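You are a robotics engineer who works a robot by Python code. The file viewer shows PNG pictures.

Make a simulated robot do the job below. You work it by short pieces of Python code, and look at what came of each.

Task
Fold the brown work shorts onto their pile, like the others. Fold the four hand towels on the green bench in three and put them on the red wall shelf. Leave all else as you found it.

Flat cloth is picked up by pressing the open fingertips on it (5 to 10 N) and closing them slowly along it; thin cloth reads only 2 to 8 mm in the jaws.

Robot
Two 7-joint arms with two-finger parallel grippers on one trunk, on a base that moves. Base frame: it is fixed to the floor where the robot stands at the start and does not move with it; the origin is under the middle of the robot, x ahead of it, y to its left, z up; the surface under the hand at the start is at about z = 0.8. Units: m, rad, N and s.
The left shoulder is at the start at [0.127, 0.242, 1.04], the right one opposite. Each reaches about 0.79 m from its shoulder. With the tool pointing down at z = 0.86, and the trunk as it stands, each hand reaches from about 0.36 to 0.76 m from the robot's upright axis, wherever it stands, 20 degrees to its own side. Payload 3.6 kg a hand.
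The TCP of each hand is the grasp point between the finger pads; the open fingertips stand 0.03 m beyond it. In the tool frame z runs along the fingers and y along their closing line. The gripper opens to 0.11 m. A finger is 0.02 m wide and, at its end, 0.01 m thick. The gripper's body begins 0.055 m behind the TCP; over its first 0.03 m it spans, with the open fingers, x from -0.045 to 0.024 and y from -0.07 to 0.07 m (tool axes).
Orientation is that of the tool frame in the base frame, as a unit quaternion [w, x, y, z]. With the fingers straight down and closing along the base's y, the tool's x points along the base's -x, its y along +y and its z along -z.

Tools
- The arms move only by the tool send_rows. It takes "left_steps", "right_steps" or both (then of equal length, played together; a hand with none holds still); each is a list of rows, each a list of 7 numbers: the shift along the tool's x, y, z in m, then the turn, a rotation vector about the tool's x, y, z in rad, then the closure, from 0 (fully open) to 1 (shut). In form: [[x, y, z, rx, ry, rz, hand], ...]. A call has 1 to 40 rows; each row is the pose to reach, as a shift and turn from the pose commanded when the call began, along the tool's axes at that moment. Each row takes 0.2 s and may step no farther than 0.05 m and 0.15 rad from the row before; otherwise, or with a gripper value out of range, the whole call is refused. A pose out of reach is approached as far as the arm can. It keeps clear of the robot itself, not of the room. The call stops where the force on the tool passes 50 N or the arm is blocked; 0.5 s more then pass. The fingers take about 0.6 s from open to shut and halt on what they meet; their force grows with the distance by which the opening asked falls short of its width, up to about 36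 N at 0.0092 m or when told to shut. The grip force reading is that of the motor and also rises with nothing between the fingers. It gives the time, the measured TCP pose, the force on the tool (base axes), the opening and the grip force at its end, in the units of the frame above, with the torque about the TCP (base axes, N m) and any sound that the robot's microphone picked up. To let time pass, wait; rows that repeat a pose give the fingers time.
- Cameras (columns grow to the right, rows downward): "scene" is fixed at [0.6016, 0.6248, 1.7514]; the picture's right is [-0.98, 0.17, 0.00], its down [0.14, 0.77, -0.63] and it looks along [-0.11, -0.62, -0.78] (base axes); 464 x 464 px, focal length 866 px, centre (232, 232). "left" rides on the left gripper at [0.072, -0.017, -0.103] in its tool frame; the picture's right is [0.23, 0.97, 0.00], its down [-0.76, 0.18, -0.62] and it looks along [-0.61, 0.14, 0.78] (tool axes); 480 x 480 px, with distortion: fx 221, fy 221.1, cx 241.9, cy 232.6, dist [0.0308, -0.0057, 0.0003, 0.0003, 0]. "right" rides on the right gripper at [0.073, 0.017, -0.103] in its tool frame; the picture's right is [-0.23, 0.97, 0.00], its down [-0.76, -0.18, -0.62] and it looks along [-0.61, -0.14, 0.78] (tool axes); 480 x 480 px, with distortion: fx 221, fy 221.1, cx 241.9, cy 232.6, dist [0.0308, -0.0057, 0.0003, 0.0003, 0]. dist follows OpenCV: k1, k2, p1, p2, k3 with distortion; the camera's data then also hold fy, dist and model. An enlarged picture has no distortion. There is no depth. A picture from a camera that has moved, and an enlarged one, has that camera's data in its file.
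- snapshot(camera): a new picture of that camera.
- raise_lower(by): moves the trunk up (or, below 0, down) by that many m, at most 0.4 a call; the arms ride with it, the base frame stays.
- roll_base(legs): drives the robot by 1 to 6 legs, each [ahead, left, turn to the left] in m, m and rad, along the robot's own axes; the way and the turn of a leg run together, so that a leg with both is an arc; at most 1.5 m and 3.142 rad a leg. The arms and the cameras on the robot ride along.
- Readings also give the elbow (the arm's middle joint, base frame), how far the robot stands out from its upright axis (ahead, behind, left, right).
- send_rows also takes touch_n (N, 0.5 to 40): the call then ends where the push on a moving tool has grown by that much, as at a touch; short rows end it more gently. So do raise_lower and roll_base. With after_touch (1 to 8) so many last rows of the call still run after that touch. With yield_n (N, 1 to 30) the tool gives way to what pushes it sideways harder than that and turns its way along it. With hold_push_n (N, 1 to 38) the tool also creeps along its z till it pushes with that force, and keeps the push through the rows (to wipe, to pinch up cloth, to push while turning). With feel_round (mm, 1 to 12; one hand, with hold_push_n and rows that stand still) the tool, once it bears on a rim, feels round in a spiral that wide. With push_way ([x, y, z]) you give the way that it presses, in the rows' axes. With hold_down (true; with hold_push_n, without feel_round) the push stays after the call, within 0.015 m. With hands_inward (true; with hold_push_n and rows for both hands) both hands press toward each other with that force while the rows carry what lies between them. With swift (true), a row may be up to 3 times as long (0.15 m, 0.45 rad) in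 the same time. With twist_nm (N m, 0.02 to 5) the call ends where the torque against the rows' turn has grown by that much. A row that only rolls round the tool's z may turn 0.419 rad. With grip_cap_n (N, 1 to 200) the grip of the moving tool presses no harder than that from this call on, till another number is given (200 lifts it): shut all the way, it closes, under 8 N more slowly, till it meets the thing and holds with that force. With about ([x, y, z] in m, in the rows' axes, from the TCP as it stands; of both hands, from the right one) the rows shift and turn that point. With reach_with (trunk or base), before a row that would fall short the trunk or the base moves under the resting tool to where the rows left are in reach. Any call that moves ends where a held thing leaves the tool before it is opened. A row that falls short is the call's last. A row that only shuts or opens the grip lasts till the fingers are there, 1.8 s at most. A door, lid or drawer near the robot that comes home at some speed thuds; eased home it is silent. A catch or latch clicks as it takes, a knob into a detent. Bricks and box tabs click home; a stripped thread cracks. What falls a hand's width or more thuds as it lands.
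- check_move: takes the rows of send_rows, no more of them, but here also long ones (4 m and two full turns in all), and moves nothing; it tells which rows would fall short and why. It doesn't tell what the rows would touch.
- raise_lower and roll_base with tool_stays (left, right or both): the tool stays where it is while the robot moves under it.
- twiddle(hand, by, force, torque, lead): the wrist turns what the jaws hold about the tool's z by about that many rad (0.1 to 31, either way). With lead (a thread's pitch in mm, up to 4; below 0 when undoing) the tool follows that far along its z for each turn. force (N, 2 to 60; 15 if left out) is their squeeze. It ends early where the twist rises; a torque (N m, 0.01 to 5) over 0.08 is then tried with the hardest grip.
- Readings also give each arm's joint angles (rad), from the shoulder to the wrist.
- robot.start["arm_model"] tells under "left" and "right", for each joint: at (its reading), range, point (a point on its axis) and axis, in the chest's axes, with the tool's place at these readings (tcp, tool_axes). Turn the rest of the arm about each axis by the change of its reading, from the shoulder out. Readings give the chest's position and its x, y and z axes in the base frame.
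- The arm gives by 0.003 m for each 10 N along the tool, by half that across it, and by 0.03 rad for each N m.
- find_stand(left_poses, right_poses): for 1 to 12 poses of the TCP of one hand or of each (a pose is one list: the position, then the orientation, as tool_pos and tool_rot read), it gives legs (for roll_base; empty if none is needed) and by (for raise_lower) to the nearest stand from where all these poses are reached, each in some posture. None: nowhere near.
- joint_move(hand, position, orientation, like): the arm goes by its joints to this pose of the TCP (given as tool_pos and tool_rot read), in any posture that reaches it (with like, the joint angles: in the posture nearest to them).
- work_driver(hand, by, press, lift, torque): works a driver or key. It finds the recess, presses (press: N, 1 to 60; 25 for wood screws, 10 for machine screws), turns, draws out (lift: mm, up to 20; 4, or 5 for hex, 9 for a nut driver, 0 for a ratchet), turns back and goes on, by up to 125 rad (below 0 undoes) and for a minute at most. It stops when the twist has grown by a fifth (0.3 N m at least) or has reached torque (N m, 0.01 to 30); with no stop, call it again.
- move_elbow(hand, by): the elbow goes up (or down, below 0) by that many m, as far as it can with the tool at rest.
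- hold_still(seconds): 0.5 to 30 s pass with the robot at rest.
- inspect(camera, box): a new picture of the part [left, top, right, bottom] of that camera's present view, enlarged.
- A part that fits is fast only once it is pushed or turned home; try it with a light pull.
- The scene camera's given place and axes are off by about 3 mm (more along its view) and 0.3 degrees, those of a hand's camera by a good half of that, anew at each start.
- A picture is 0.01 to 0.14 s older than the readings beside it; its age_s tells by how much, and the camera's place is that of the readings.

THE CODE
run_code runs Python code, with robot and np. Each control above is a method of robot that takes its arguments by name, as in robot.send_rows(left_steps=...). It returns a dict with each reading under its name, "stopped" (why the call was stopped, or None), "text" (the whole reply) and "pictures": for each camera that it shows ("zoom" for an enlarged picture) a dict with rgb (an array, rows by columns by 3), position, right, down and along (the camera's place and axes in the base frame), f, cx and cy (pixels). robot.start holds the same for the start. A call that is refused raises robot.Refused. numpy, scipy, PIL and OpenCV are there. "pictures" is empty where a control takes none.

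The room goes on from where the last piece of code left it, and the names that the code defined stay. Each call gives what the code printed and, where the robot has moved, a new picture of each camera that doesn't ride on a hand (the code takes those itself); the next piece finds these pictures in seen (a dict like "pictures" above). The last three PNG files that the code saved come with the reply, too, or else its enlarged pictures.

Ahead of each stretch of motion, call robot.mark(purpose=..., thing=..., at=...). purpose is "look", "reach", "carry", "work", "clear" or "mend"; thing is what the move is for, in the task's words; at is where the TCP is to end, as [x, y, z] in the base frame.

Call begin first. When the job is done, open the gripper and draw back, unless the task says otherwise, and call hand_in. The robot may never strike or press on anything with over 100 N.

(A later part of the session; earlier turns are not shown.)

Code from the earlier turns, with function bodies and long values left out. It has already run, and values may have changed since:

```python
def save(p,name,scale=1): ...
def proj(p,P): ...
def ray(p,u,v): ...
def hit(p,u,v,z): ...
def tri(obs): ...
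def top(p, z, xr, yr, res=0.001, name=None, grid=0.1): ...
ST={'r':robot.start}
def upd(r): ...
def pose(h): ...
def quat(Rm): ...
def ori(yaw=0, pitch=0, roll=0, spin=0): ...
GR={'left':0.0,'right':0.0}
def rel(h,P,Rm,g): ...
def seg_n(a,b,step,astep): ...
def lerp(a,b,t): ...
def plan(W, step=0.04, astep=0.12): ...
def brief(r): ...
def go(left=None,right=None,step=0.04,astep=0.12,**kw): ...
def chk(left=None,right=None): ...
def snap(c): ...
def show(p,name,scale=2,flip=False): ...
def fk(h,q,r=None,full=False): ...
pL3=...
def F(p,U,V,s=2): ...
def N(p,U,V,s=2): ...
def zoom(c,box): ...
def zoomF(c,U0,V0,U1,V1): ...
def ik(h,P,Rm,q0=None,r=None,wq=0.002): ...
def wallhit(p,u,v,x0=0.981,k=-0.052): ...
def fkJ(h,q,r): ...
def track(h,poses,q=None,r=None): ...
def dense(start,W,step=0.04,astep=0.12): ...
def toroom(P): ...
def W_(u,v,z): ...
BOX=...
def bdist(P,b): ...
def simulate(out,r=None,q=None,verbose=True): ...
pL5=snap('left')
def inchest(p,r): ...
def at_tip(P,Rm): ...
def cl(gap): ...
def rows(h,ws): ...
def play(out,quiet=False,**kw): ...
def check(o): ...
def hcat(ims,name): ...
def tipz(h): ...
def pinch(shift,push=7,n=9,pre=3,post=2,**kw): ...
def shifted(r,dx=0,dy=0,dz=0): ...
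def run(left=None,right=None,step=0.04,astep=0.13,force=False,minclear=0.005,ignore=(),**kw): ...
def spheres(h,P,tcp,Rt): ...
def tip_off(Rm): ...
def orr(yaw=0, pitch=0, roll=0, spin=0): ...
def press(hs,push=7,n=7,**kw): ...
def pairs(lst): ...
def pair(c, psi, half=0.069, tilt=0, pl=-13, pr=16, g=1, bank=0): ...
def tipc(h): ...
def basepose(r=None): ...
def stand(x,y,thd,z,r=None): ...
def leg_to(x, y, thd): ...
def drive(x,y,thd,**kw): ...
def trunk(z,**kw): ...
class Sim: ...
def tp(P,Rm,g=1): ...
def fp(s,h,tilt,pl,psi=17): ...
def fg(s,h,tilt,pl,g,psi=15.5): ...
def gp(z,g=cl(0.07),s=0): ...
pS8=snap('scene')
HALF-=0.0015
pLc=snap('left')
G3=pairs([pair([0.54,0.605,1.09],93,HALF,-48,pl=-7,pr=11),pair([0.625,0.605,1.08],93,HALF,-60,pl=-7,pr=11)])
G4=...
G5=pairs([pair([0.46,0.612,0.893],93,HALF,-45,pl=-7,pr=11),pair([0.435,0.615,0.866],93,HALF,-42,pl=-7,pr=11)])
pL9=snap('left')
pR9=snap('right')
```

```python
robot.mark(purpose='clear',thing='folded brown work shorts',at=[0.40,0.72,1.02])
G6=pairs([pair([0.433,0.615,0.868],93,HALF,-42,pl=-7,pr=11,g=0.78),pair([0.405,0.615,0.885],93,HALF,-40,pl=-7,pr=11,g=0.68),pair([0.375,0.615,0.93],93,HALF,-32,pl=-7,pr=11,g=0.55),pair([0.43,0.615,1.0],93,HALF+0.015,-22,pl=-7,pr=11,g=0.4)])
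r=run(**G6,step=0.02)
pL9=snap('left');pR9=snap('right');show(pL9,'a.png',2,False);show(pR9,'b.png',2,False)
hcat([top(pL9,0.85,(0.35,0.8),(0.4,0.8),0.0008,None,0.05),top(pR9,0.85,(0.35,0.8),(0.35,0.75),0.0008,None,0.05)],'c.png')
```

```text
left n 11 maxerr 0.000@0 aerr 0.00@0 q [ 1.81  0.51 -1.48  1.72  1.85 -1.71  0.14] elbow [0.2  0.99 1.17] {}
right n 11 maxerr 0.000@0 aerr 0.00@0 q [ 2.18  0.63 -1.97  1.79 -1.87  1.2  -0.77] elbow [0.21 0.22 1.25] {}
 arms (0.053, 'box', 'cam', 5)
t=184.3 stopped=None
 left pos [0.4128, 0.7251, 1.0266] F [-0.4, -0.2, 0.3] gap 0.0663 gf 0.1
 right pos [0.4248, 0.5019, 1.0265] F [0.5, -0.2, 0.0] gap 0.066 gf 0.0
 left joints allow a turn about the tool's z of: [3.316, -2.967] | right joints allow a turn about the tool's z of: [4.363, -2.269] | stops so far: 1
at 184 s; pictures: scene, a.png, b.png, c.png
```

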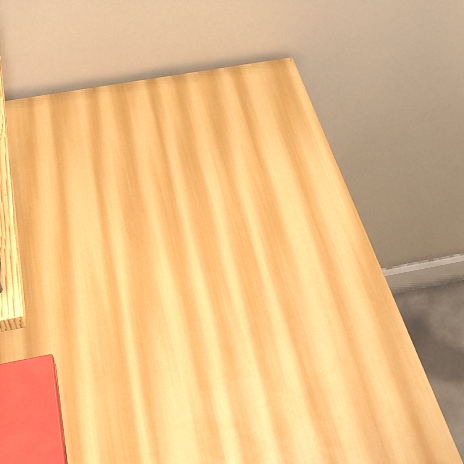

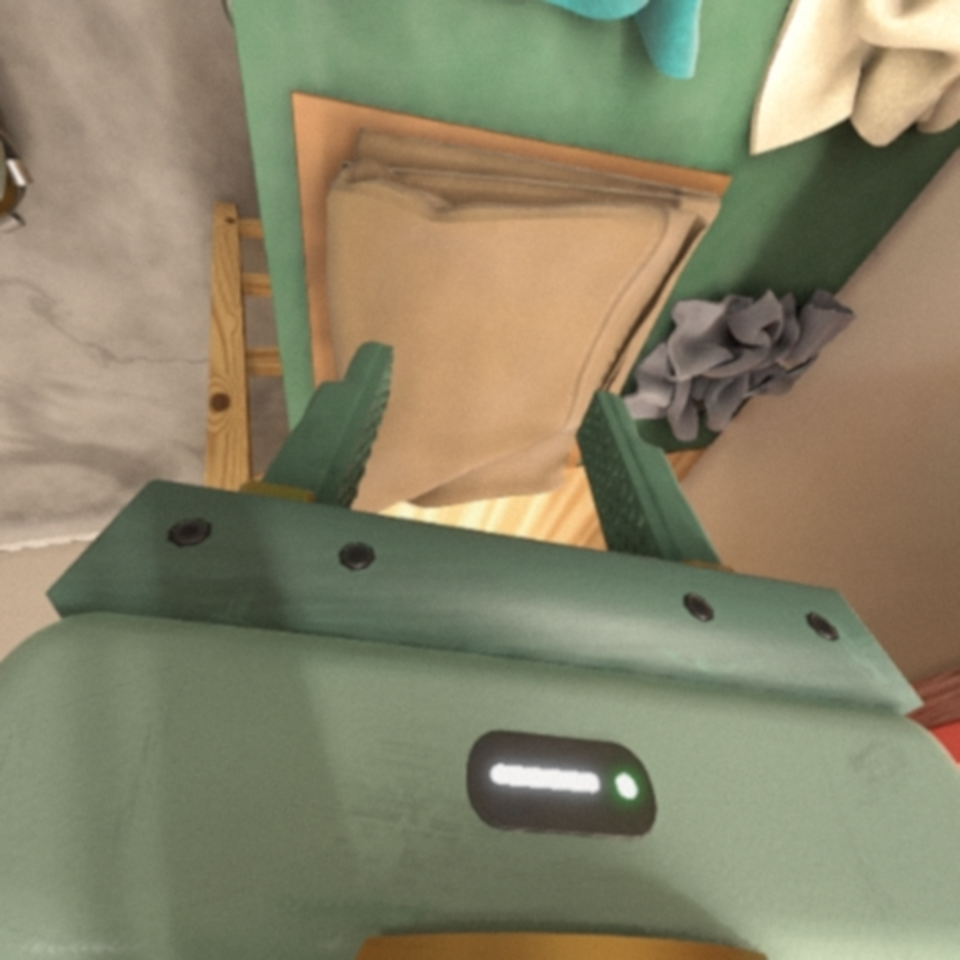

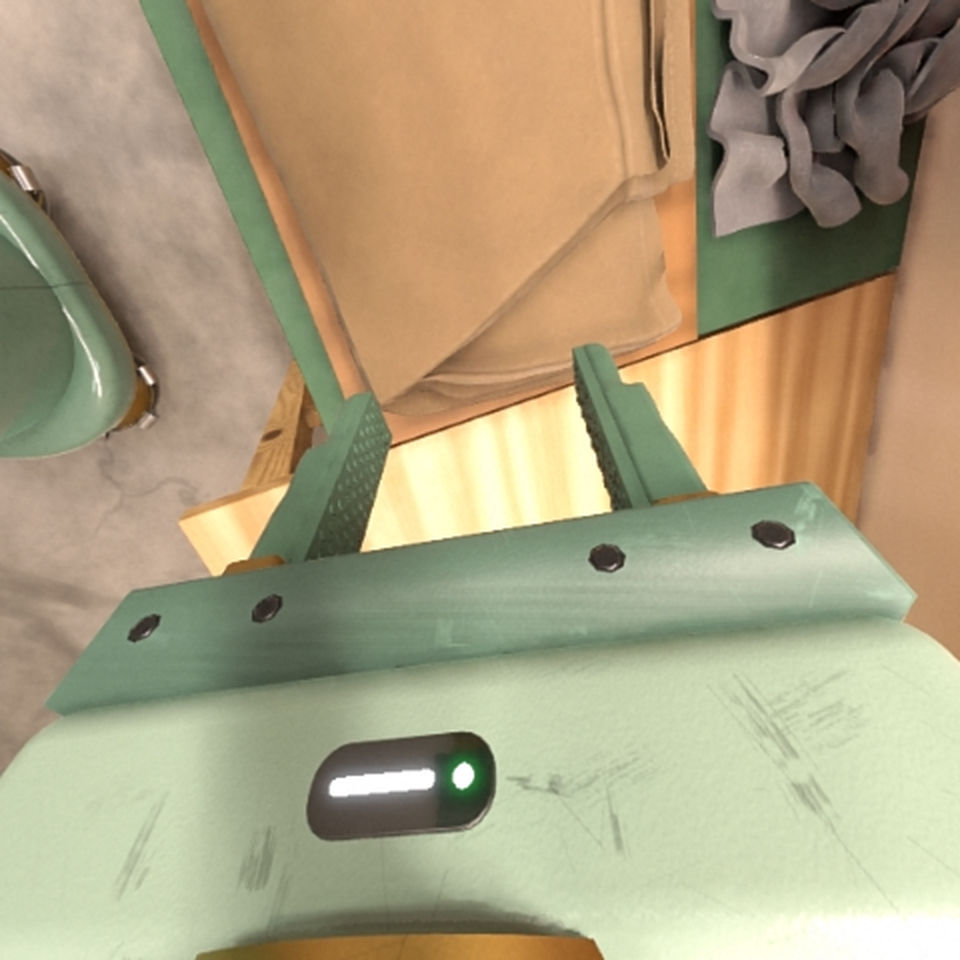

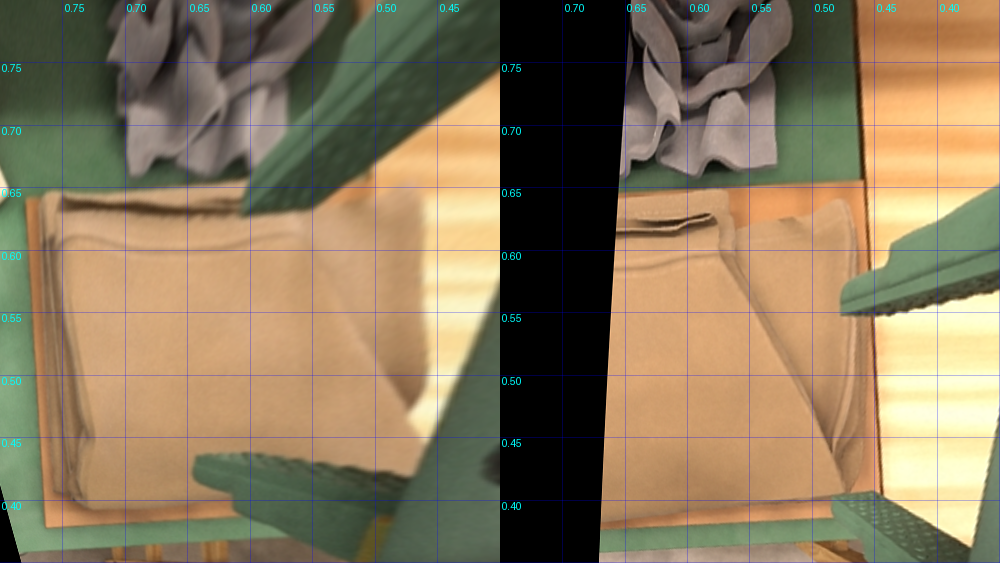

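```python
z1=zoom('right',[270,0,390,120]);show(z1,'a.png')
z2=zoom('left',[270,80,430,240]);show(z2,'b.png')
z3=zoom('right',[340,0,480,140]);show(z3,'c.png')
```

```text
at 184 s; pictures: a.png, b.png, c.png
```

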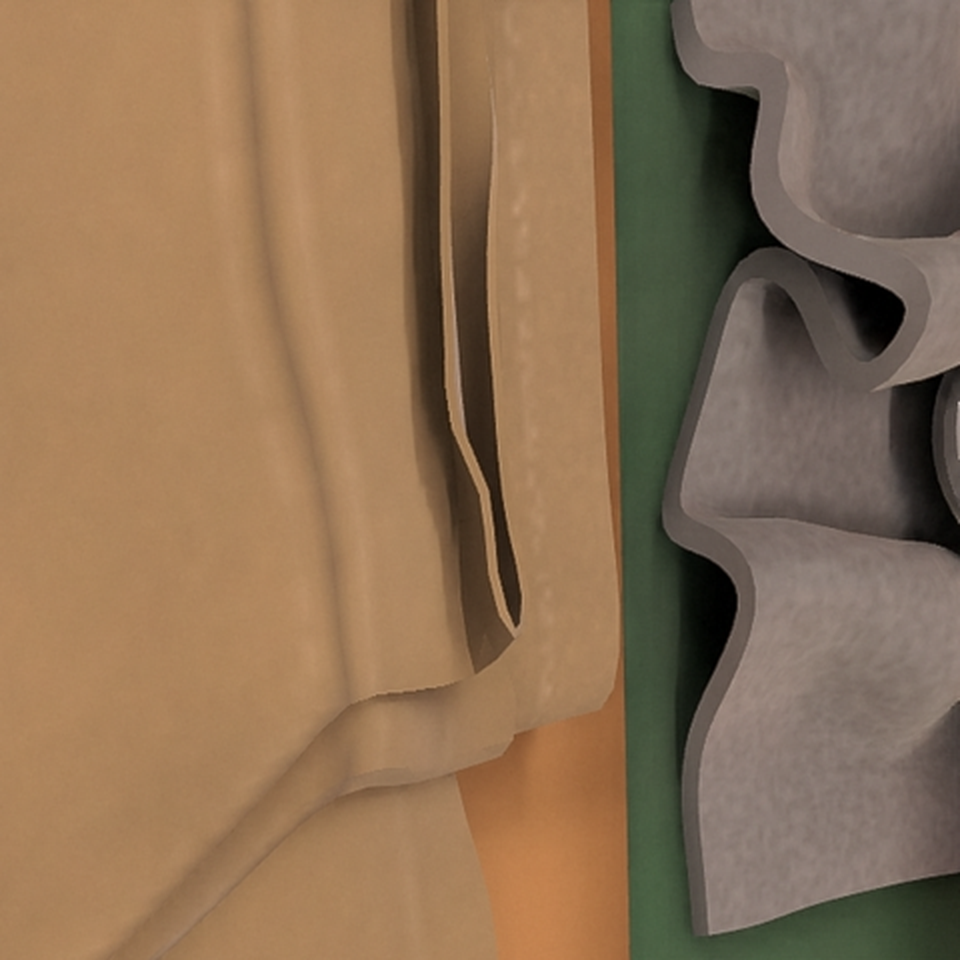

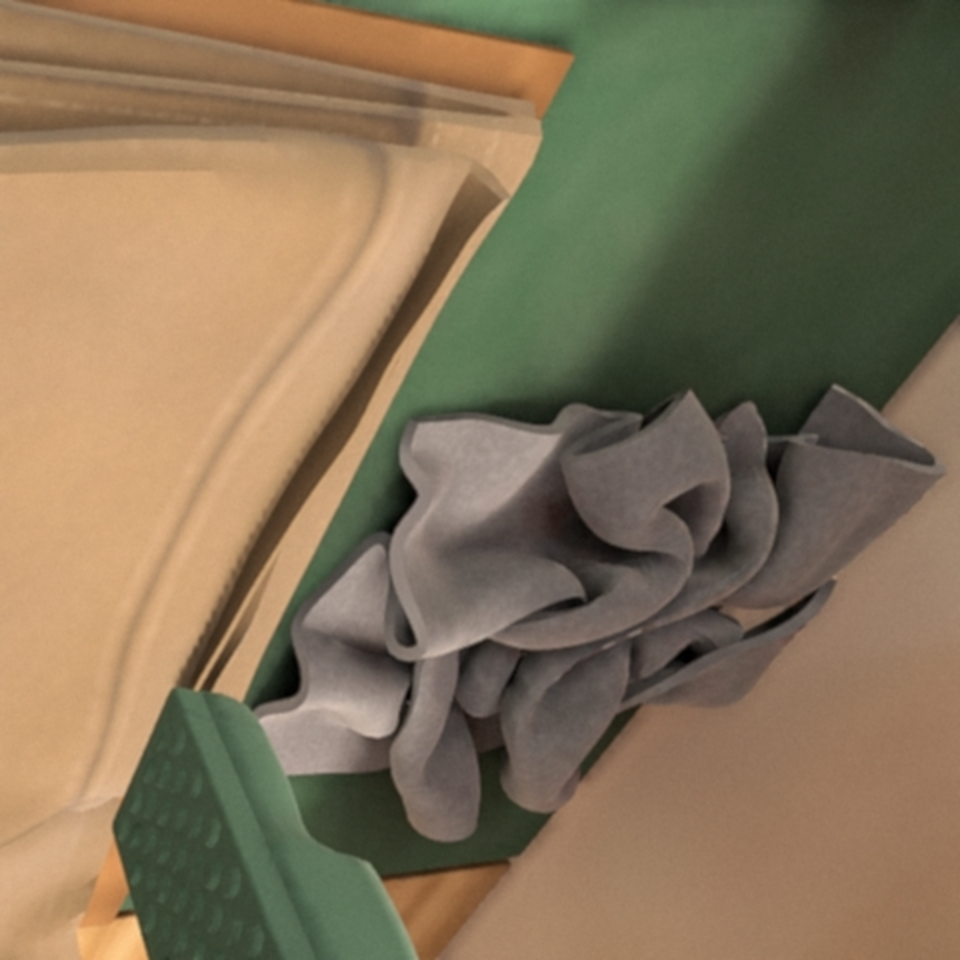

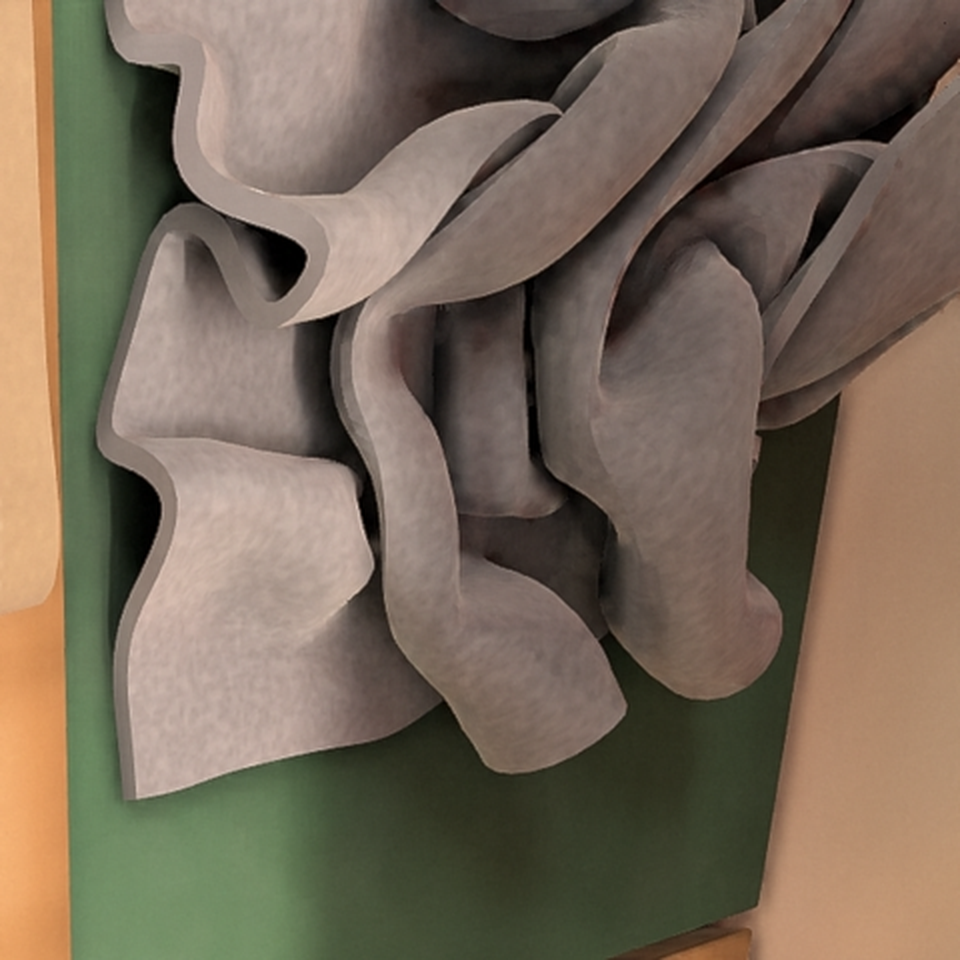

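```python
print('trestle foot',hit(*N(pL9,214,203),0.0),hit(*N(pLc,192,197),0.0),tri([N(pL9,214,203),N(pLc,192,197)]))
print('knot',tri([N(pL9,219,401),N(pLc,213,373),N(pR9,270,435)]))
print('base wheel',hit(*N(pR9,158,378),0.04),hit(*N(pR9,45,200),0.04),basepose())
print('handle',hit(*N(pLc,243,58),0.72))
print('grey c1',tri([N(z3,133,798),N(z1,700,935),F(pL3,580,721),F(pL5,710,761)]))
print('grey tip',tri([N(z2,690,392),F(pL5,563,646)]))
BOX['pile']=([0.41,0.41,0.79],[0.70,0.74,0.875])
```

```text
trestle foot [0.29091951 0.40949362 0.        ] [0.29167564 0.40549525 0.        ] (array([0.29191428, 0.41239006, 0.01368612]), array([0.0019, 0.0019]))
knot (array([0.30236915, 0.42053472, 0.63638904]), array([0.0051, 0.0037, 0.0086]))
base wheel [0.01769133 0.43736871 0.04      ] [-0.00939106  0.7606748   0.04      ] (array([-0.15136924,  0.60201836,  0.06254357]), np.float64(1.1518))
handle [0.35809561 0.76350307 0.72      ]
grey c1 (array([0.71967151, 0.52539987, 0.80300037]), array([0.0047, 0.0055, 0.0055, 0.0047]))
grey tip (array([0.75464706, 0.69891762, 0.80875535]), array([0.0362, 0.0362]))
at 184 s; pictures: none, as the robot has not moved
```

```python
S_=Sim(); S_.stand(0.05,0.66,3); S_.stand(z=1.08)
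Lw=[tp([0.62,0.74,0.93],ori(45,22,0,180),0.45),tp([0.69,0.70,0.93],ori(0,35,0,180),0.45)]
Rw=[tp([0.63,0.54,0.93],ori(45,22,0,180),0.45),tp([0.69,0.51,0.93],ori(10,35,0,180),0.45)]
S_.go(left=Lw,right=Rw);
```

```text
stand [0.05 0.66 3.   1.15] err 0.000 {'left': [0.61, 0.78, 1.03], 'right': [0.62, 0.55, 1.03]}
left n 1 maxerr 0.000@0 aerr 0.00@0 q [ 1.81  0.51 -1.48  1.72  1.85 -1.71  0.13] elbow [0.4  1.05 1.17] {'red': (0.002, 'body', 0)}
right n 1 maxerr 0.000@0 aerr 0.00@0 q [ 2.12  0.66 -1.88  1.79 -1.93  1.28 -0.79] elbow [0.41 0.27 1.23] {'red': (0.004, 'body', 0)}
stand [0.05 0.66 3.   1.08] err 0.000 {'left': [0.61, 0.78, 0.96], 'right': [0.62, 0.55, 0.96]}
left n 1 maxerr 0.000@0 aerr 0.00@0 q [ 1.89  0.55 -1.47  1.84  1.87 -1.75  0.22] elbow [0.42 1.06 1.09] {}
right n 1 maxerr 0.000@0 aerr 0.00@0 q [ 2.2   0.71 -1.86  1.91 -1.98  1.31 -0.72] elbow [0.43 0.26 1.16] {}
left n 15 maxerr 0.000@14 aerr 0.00@10 q [ 1.74  0.22 -1.33  1.58  1.52 -1.94 -1.29] elbow [0.46 0.96 1.05] {'red': (0.031, 'cam', 11)}
right n 15 maxerr 0.000@7 aerr 0.00@7 q [ 2.09  0.78 -1.78  1.9  -2.34  1.38  0.72] elbow [0.42 0.24 1.13] {'red': (0.031, 'cam', 12)}
 arms (0.052, 'body', 'body', 14)
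at 184 s; pictures: none, as the robot has not moved
```

```python
robot.mark(purpose='reach',thing='grey hand towel',at=[0.72,0.53,0.84])
trunk(1.08); drive(0.05,0.66,3)
r=run(left=Lw,right=Rw,step=0.04)
pLg=snap('left');pRg=snap('right')
zl=zoom('left',[130,20,400,290]);zr=zoom('right',[20,20,290,290]);show(zl,'a.png');show(zr,'b.png')
hcat([top(pLg,0.81,(0.65,1.0),(0.45,0.8),0.0007,None,0.05),top(pRg,0.81,(0.65,1.0),(0.45,0.8),0.0007,None,0.05)],'c.png')
```

```text
chest [-0.0556, 0.608, 1.0791] stopped None []
base [0.055 0.661] 3.0 z 1.0787 stopped None []
left n 15 maxerr 0.000@14 aerr 0.00@10 q [ 1.75  0.22 -1.35  1.61  1.54 -1.95 -1.26] elbow [0.46 0.97 1.05] {'red': (0.031, 'cam', 11)}
right n 15 maxerr 0.000@7 aerr 0.00@7 q [ 1.9   0.8  -1.54  1.93 -2.48  1.56  0.6 ] elbow [0.43 0.23 1.09] {'red': (0.031, 'cam', 12)}
 arms (0.052, 'body', 'body', 14)
t=193.0 stopped=None
 left pos [0.6723, 0.7005, 0.9553] F [-0.3, -0.8, 0.1] gap 0.0602 gf 0.1
 right pos [0.673, 0.5072, 0.9547] F [0.0, -0.2, 0.4] gap 0.0598 gf 0.0
 left joints allow a turn about the tool's z of: [1.745, -4.189] | right joints allow a turn about the tool's z of: [2.793, -4.014] | stops so far: 1
at 193 s; pictures: scene, a.png, b.png, c.png
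```

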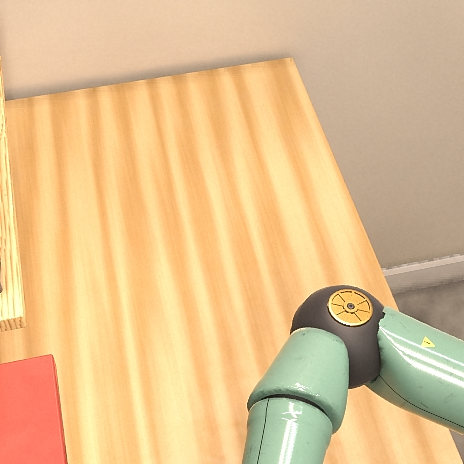

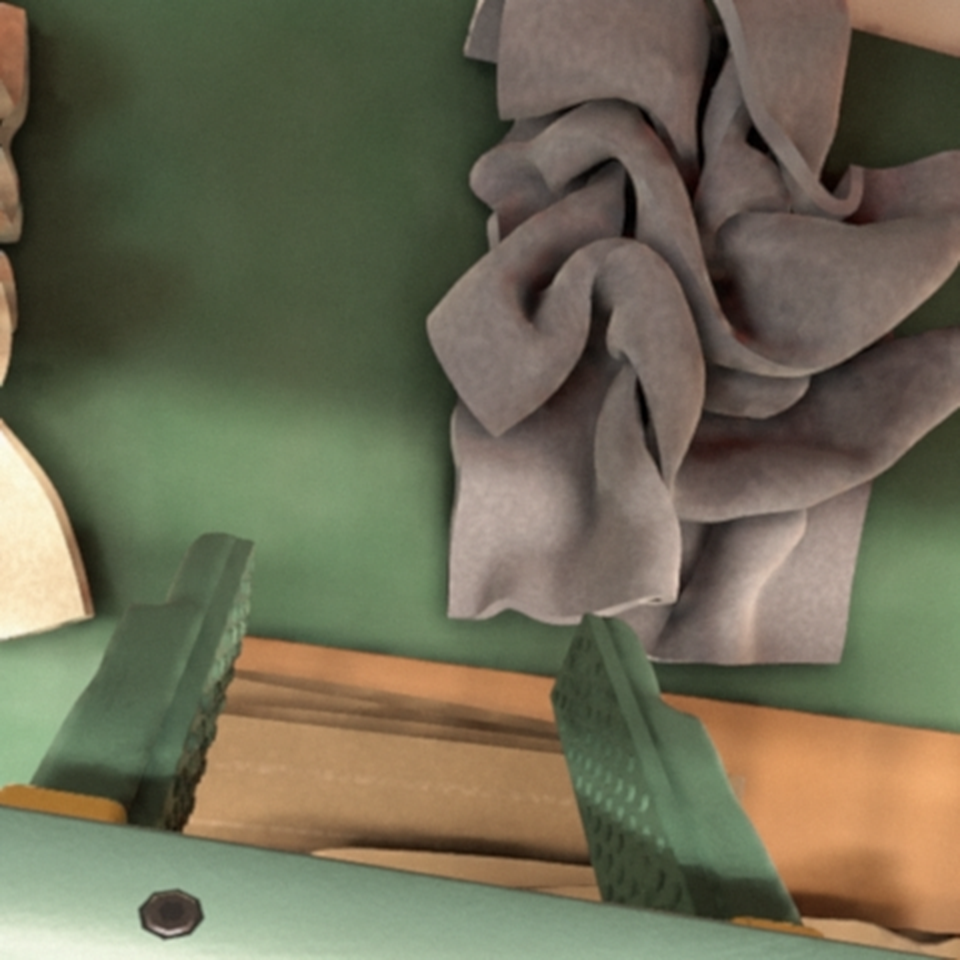

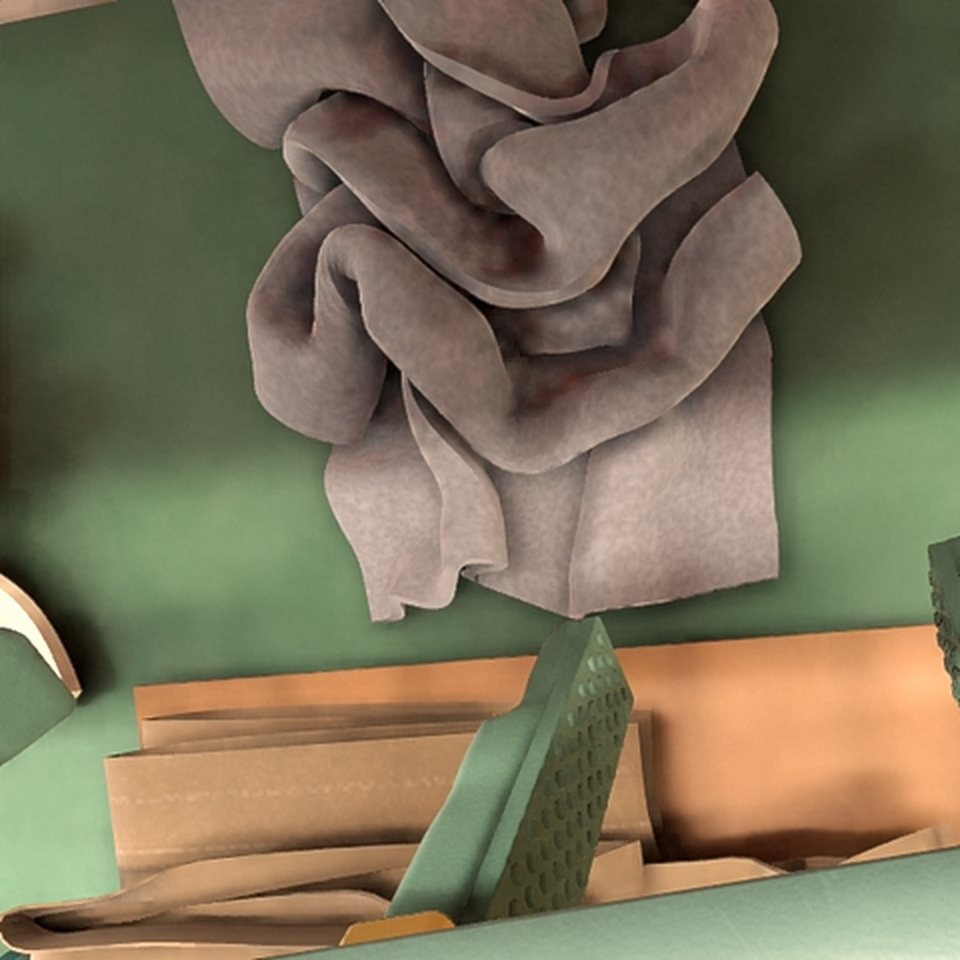

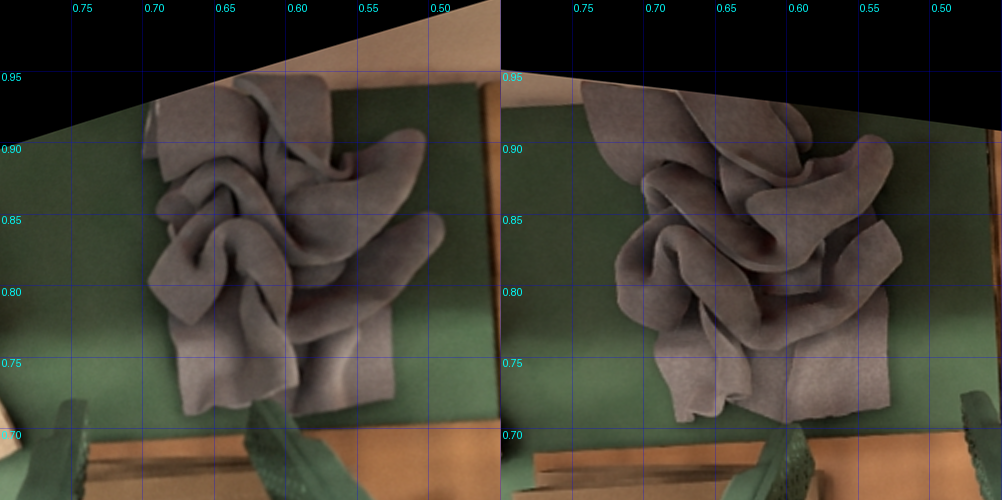

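```python
print('R corner',tri([N(zl,840,661),N(zr,778,577)]))
print('L corner',tri([N(zl,448,617),N(zr,373,620)]))
print('edge 1',tri([N(zl,677,602),N(zr,507,568)]))
print('edge 2',tri([N(zl,560,621),N(zr,440,607)]))
print('L side',tri([N(zl,453,420),N(zr,326,470)]))
print('bulge',tri([N(zl,497,435),N(zr,350,444)]))
z4=zoom('right',[105,140,175,210]);show(z4,'a.png')
z5=zoom('left',[240,140,330,230]);show(z5,'b.png')
```

```text
R corner (array([0.71821394, 0.52786719, 0.81521219]), array([0.0033, 0.0033]))
L corner (array([0.70629229, 0.67208966, 0.81740925]), array([0.0019, 0.0019]))
edge 1 (array([0.71949689, 0.60759612, 0.84583955]), array([0.0035, 0.0035]))
edge 2 (array([0.70938822, 0.63842892, 0.83149758]), array([0.0029, 0.0029]))
L side (array([0.76153109, 0.68341348, 0.82473081]), array([0.0066, 0.0066]))
bulge (array([0.76355029, 0.66953393, 0.82885524]), array([0.002, 0.002]))
at 193 s; pictures: a.png, b.png
```

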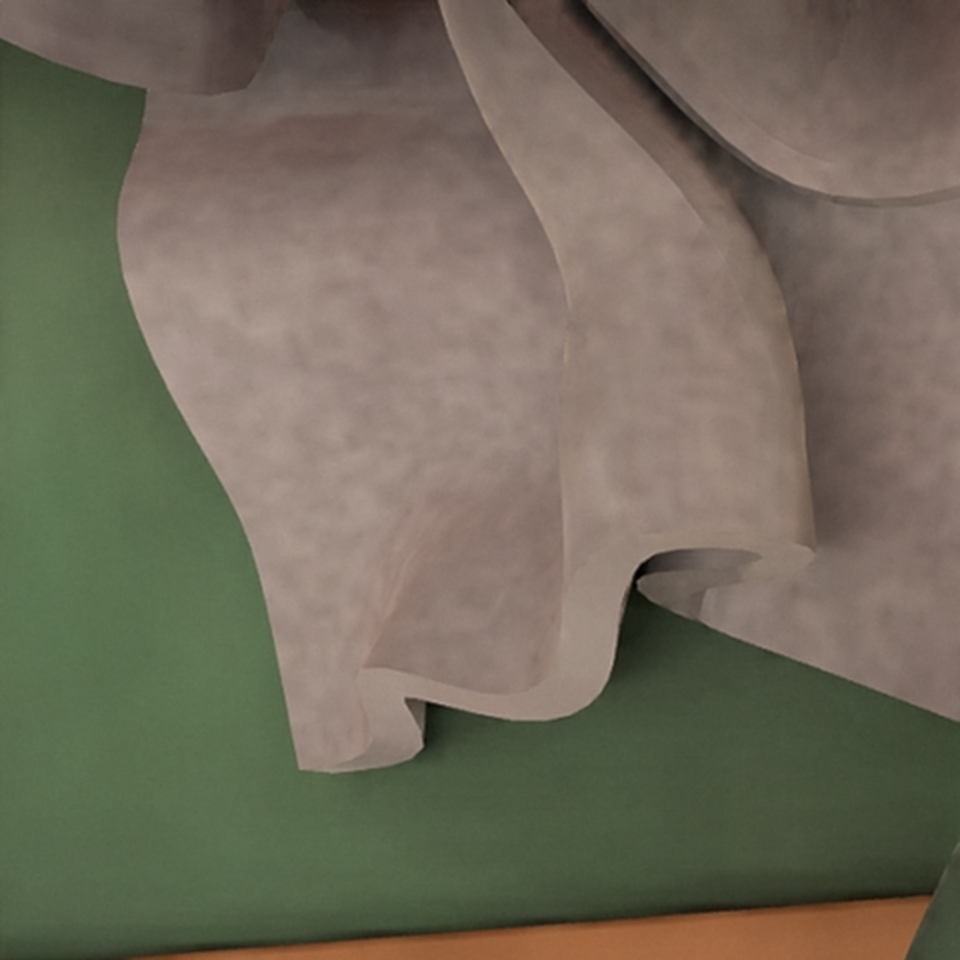

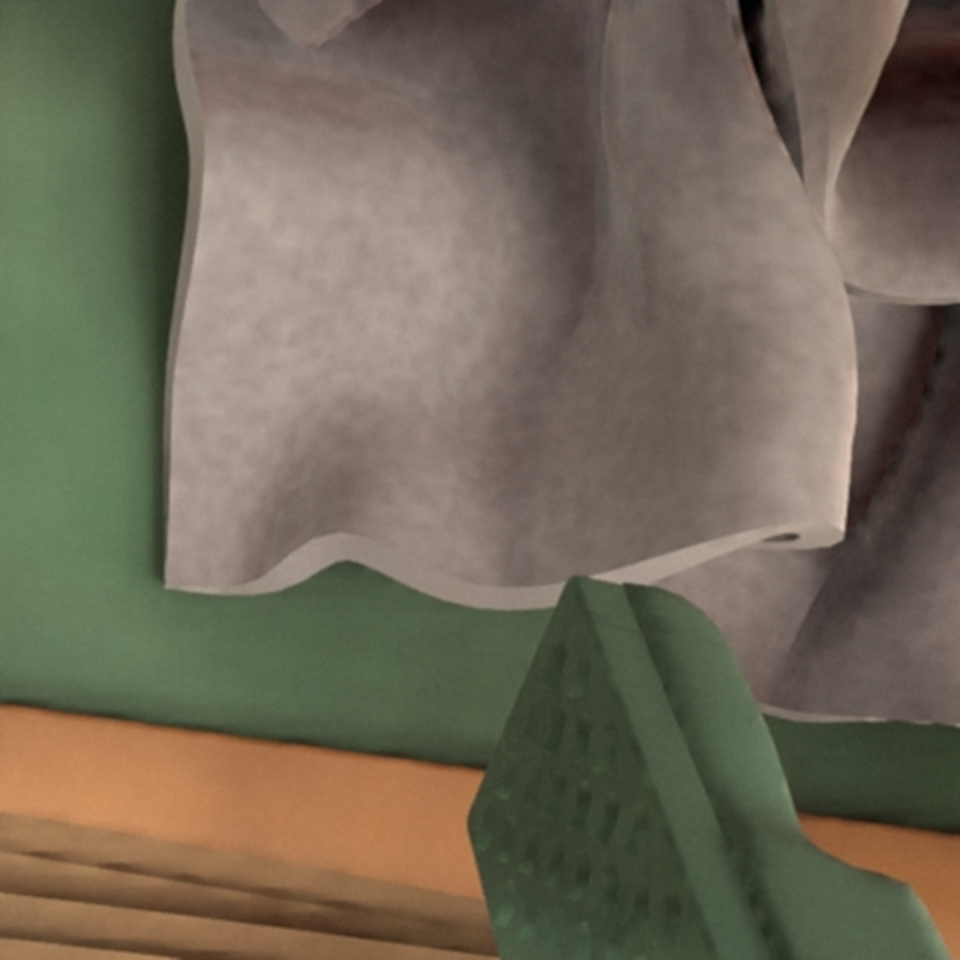

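```python
OLg=orr(91,-15,-6,180); ORg=orr(91,24,-6,180)
Lw=[tp([0.715,0.68,0.89],orr(55,0,-8,180),cl(0.05)),tp([0.728,0.659,0.85],OLg,cl(0.05)),tp([0.729,0.659,0.828],OLg,cl(0.05))]
Rw=[tp([0.72,0.52,0.89],orr(55,30,-8,180),cl(0.05)),tp([0.738,0.545,0.85],ORg,cl(0.05)),tp([0.739,0.546,0.828],ORg,cl(0.05))]
r=run(left=Lw,right=Rw,step=0.03)
pL9=snap('left');pR9=snap('right');show(pL9,'a.png',2,False);show(pR9,'b.png',2,False)
```

```text
left n 15 maxerr 0.000@14 aerr 0.00@14 q [ 1.67 -0.07 -1.28  0.69  1.87 -1.66 -0.4 ] elbow [0.46 0.87 1.03] {'red': (-0.026, 'wrist', 5), 'pile': (0.027, 'body', 14)}
right n 15 maxerr 0.000@13 aerr 0.00@13 q [ 1.76  0.53 -1.59  1.1  -1.69  1.39 -1.45] elbow [0.47 0.31 1.05] {'red': (0.017, 'wrist', 9), 'pile': (0.014, 'body', 14)}
 arms (0.041, 'box', 'cam', 14)
t=194.5 stopped=stopped in row 6 (left hand): the arm was blocked (hand on something outside); the commanded pose is now the measured one
 left pos [0.6885, 0.6916, 0.9385] F [-0.3, -0.5, 0.8] gap 0.0541 gf 0.1
 right pos [0.688, 0.5089, 0.9368] F [0.4, -0.3, 0.2] gap 0.0537 gf 0.0
 left joints allow a turn about the tool's z of: [1.92, -4.014] | right joints allow a turn about the tool's z of: [3.316, -3.491] | the left wrist leant on something, up to 17 N | stops so far: 2 | stopped in row 6 (left hand): the arm was blocked (hand on something outside); the commanded pose is now the measured one
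at 194 s; pictures: scene, a.png, b.png
```

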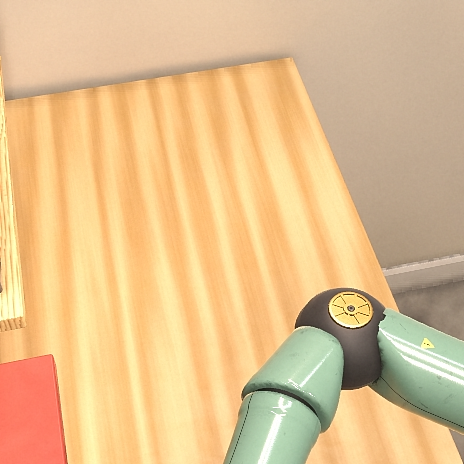

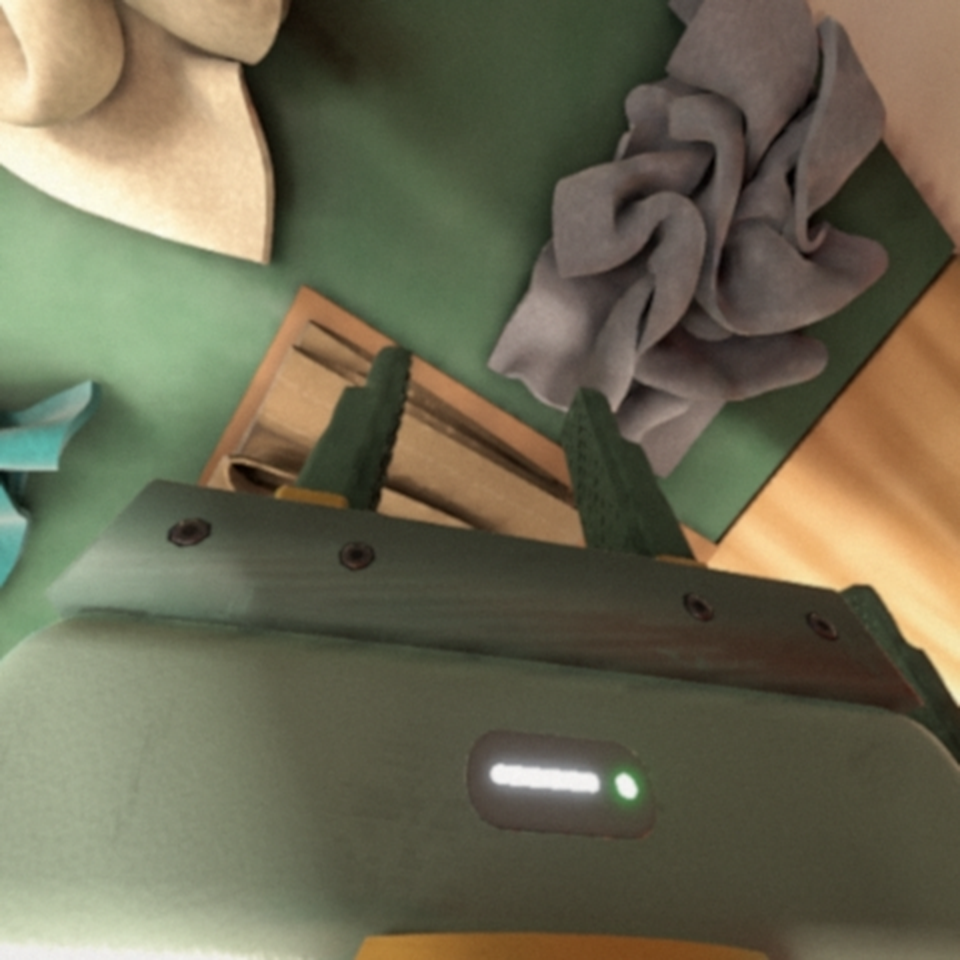

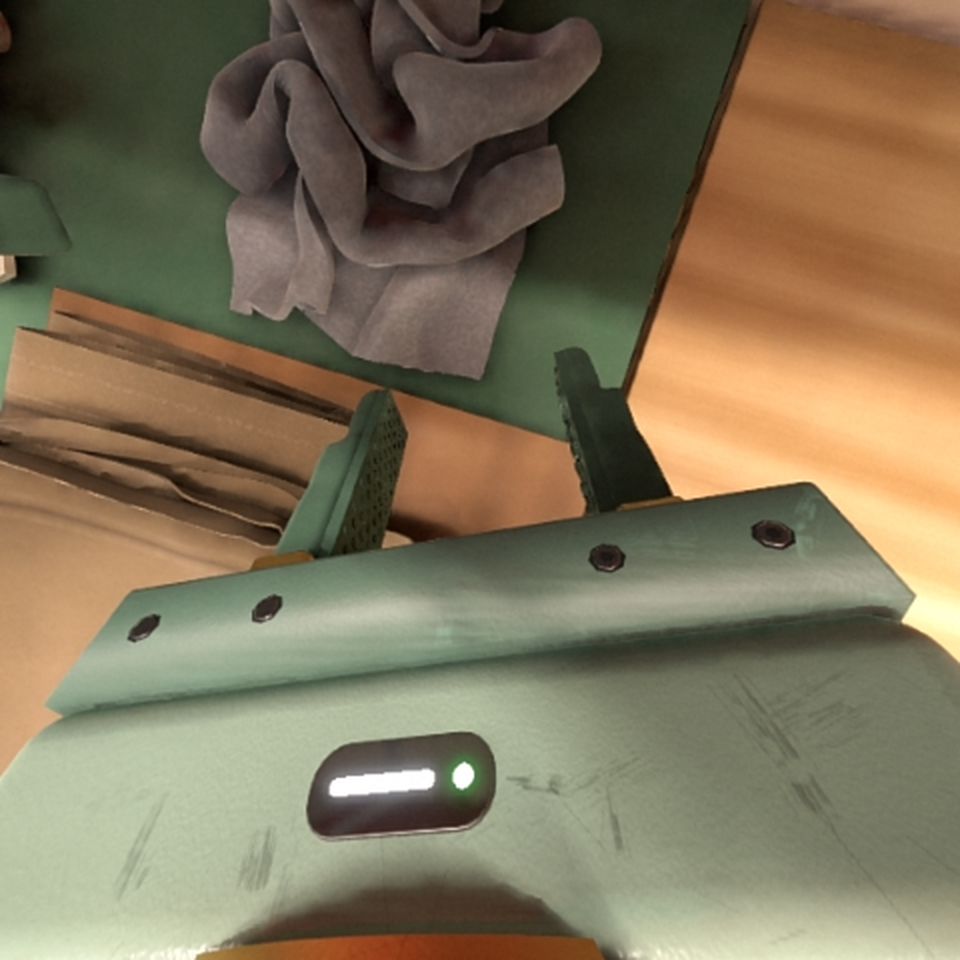

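```python
def clearance(out,res,r=None,skip0=True):
    r=r or ST['r']; worst=(9,)
    for h in out:
        t,Rt,P,J=fkJ(h,r[h+'_joint angles'],r); sp=spheres(h,P,t,Rt); C=np.array([a[0] for a in sp]); rad=np.array([a[1] for a in sp])
        d0={n:(bdist(C,b)-rad).min() for n,b in BOX.items()}
        for i,s in enumerate(res[h]):
            t,Rt,P,J=fkJ(h,s['q'],r); sp=spheres(h,P,t,Rt); C=np.array([a[0] for a in sp])
            for n,b in BOX.items():
                d=(bdist(C,b)-rad).min()
                if d<d0[n]-0.0005 and d<worst[0]: worst=(round(float(d),4),h,n,i)
    return worst
def run(left=None,right=None,step=0.04,astep=0.13,force=False,minclear=0.008,**kw):
    W={}
    if left is not None: W['left']=left
    if right is not None: W['right']=right
    o=plan(W,step,astep); res=simulate(o)
    w=clearance(o,res)
    if w[0]<minclear:
        print('NOT RUN: too near',w); raise RuntimeError('too near')
    bad=any(s['err']>0.004 or s['aerr']>0.03 for h in res for s in res[h])
    if bad and not force:
        c=robot.check_move(**{h+'_steps':rows(h,[o[h][i] for i in sorted(set(np.linspace(0,len(o[h])-1,min(len(o[h]),40)).round().astype(int)))]) for h in o})['text']
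        print('model says short;',c)
        if 'every row' not in c: raise RuntimeError('falls short')
    r=play(o,**kw)
    if r['stopped'] and 'touch_n' not in kw: raise RuntimeError(r['stopped'])
    return r
GR['left']=GR['right']=cl(0.052)
pl_,Rl=pose('left');pr_,Rr=pose('right'); print(tipc('left'),tipc('right'))
Lw=[(pl_+[0.008,-0.003,-0.035],Rl,cl(0.05)),tp([0.727,0.662,0.853],orr(70,-8,-7,180),cl(0.05)),tp([0.729,0.659,0.828],OLg,cl(0.05))]
Rw=[(pr_+[0.012,0.003,-0.03],Rr,cl(0.05)),tp([0.737,0.54,0.853],orr(70,27,-7,180),cl(0.05)),tp([0.739,0.546,0.828],ORg,cl(0.05))]
r=run(left=Lw,right=Rw,step=0.03)
pL9=snap('left');pR9=snap('right');show(pL9,'a.png',2,False);show(pR9,'b.png',2,False)
```

```text
[0.69951304 0.69237735 0.9106054 ] [0.70309763 0.51568437 0.91177933]
left n 12 maxerr 0.000@8 aerr 0.00@8 q [ 1.66 -0.08 -1.24  0.68  1.84 -1.68 -0.4 ] elbow [0.46 0.87 1.03] {'red': (0.001, 'wrist', 0), 'pile': (0.027, 'body', 11)}
right n 12 maxerr 0.000@11 aerr 0.00@11 q [ 1.75  0.52 -1.58  1.1  -1.7   1.39 -1.45] elbow [0.47 0.31 1.05] {'red': (0.036, 'wrist', 5), 'pile': (0.014, 'body', 11)}
 arms (0.041, 'box', 'cam', 11)
t=197.4 stopped=None
 left pos [0.7271, 0.6661, 0.8562] F [-0.3, 0.1, 0.7] gap 0.0503 gf 0.0
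 right pos [0.7367, 0.5324, 0.8552] F [0.7, -0.1, 0.3] gap 0.0496 gf 0.1
 left joints allow a turn about the tool's z of: [2.618, -3.491] | right joints allow a turn about the tool's z of: [4.538, -1.571] | the left wrist leant on something, up to 7 N | stops so far: 2
at 197 s; pictures: scene, a.png, b.png
```

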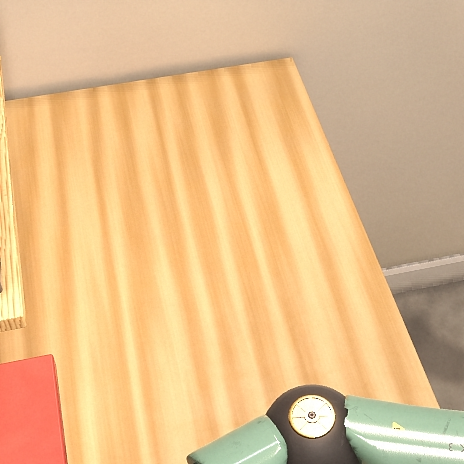

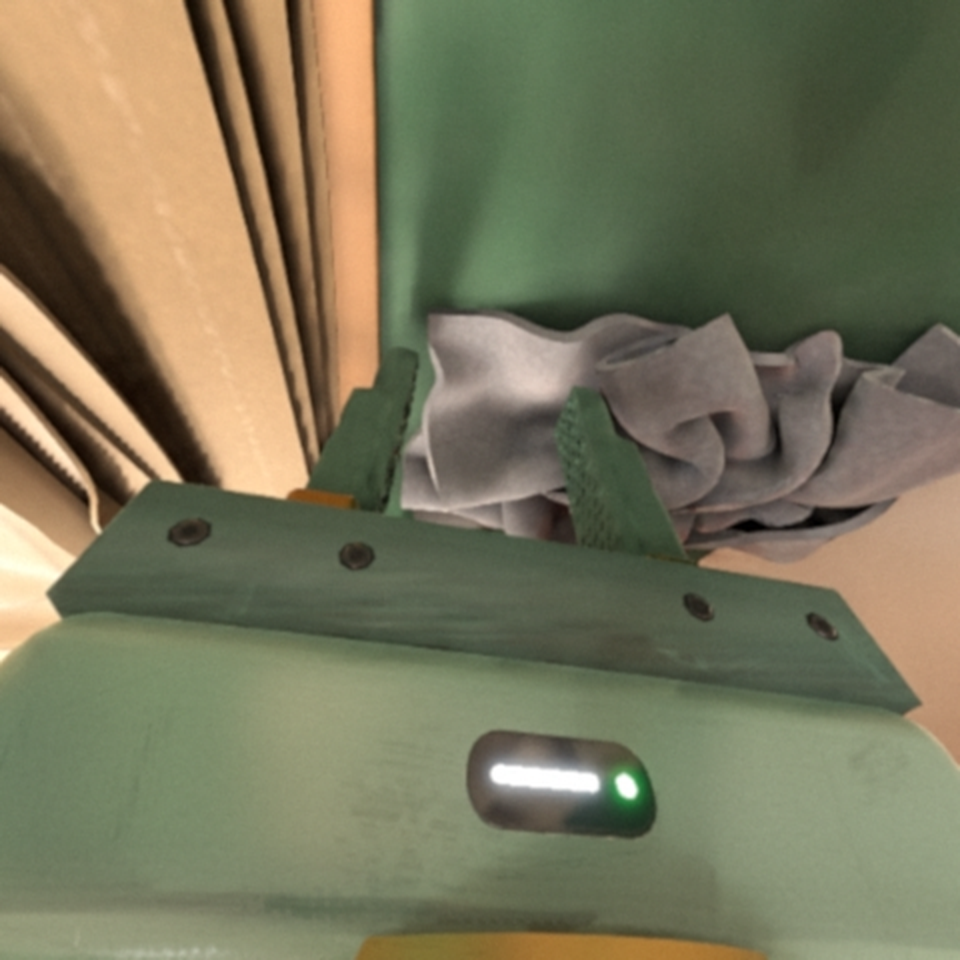

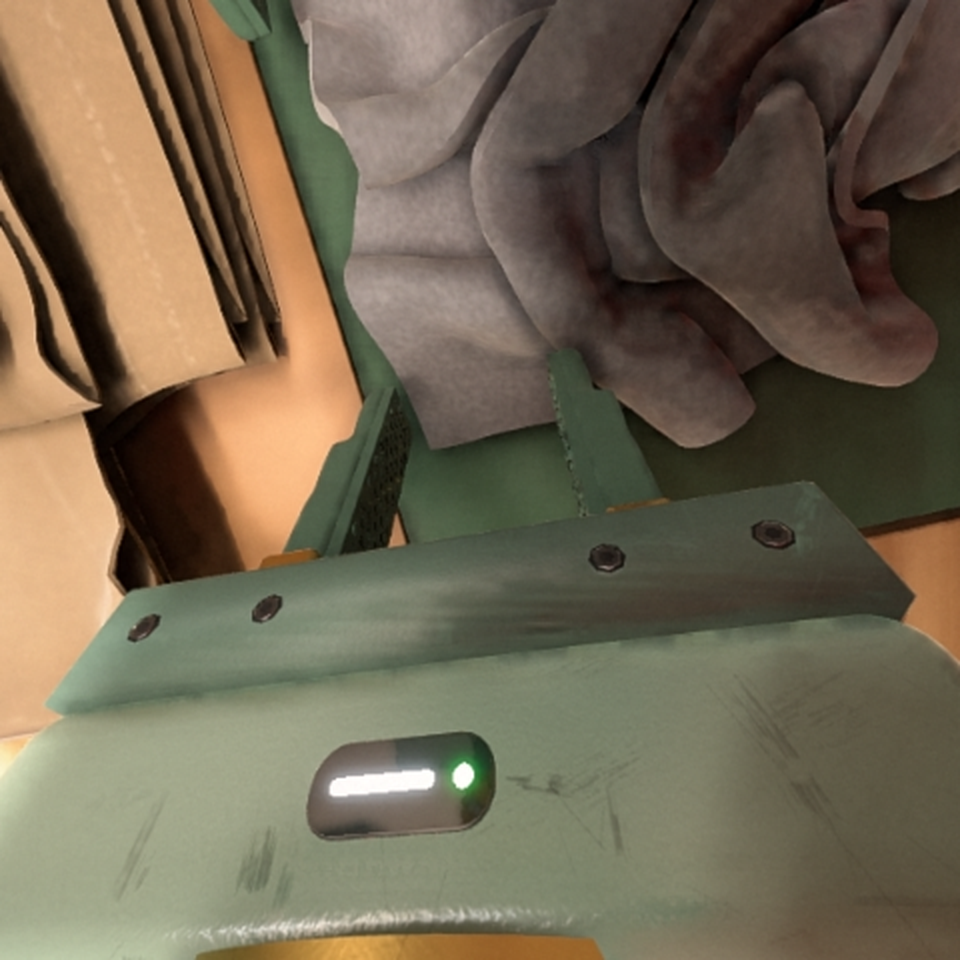

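```python
BOX['pile']=([0.41,0.41,0.79],[0.69,0.74,0.862])
r=run(left=[tp([0.730,0.659,0.812],OLg,cl(0.05))],right=[tp([0.738,0.545,0.814],ORg,cl(0.05))],step=0.02,quiet=True,minclear=0.003)
robot.mark(purpose='work',thing='grey hand towel, pinch two corners',at=[0.742,0.665,0.832])
r=press(['left','right'],7,5,quiet=True); print(tipc('left'),tipc('right'),r['left_ft_torque'],r['right_ft_torque'])
r=pinch({'left':[0.014,0,0],'right':[0.014,0,0]},push=7,pre=1,n=8); print(tipc('left'),tipc('right'))
pL9=snap('left');pR9=snap('right');show(pL9,'a.png',2,False);show(pR9,'b.png',2,False)
```

```text
left n 1 maxerr 0.000@0 aerr 0.00@0 q [ 1.62 -0.09 -1.21  0.66  1.79 -1.66 -0.43] elbow [0.46 0.87 1.02] {'pile': (0.027, 'body', 0)}
right n 1 maxerr 0.000@0 aerr 0.00@0 q [ 1.72  0.53 -1.57  1.1  -1.72  1.38 -1.45] elbow [0.47 0.31 1.04] {'pile': (0.017, 'body', 0)}
 arms (0.042, 'box', 'cam', 0)
[0.73014176 0.65764257 0.8072273 ] [0.7386757  0.5469121  0.81015675] [0.11, 0.21, -0.08] [-0.08, 0.26, 0.15]
t=201.9 stopped=None
 left pos [0.7399, 0.6642, 0.8346] F [-5.2, 1.0, 7.1] gap 0.0082 gf 8.5
 right pos [0.7488, 0.5366, 0.8369] F [-2.0, -1.0, 5.4] gap 0.0041 gf 34.1
 left_mean force: [-4.63, 0.94, 6.41] | right_mean force: [-3.26, -2.23, 6.89] | left joints allow a turn about the tool's z of: [2.269, -3.665] | right joints allow a turn about the tool's z of: [4.538, -1.396] | stops so far: 2
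[0.74301904 0.65639274 0.80580211] [0.75125093 0.5487218  0.80956769]
at 202 s; pictures: scene, a.png, b.png
```

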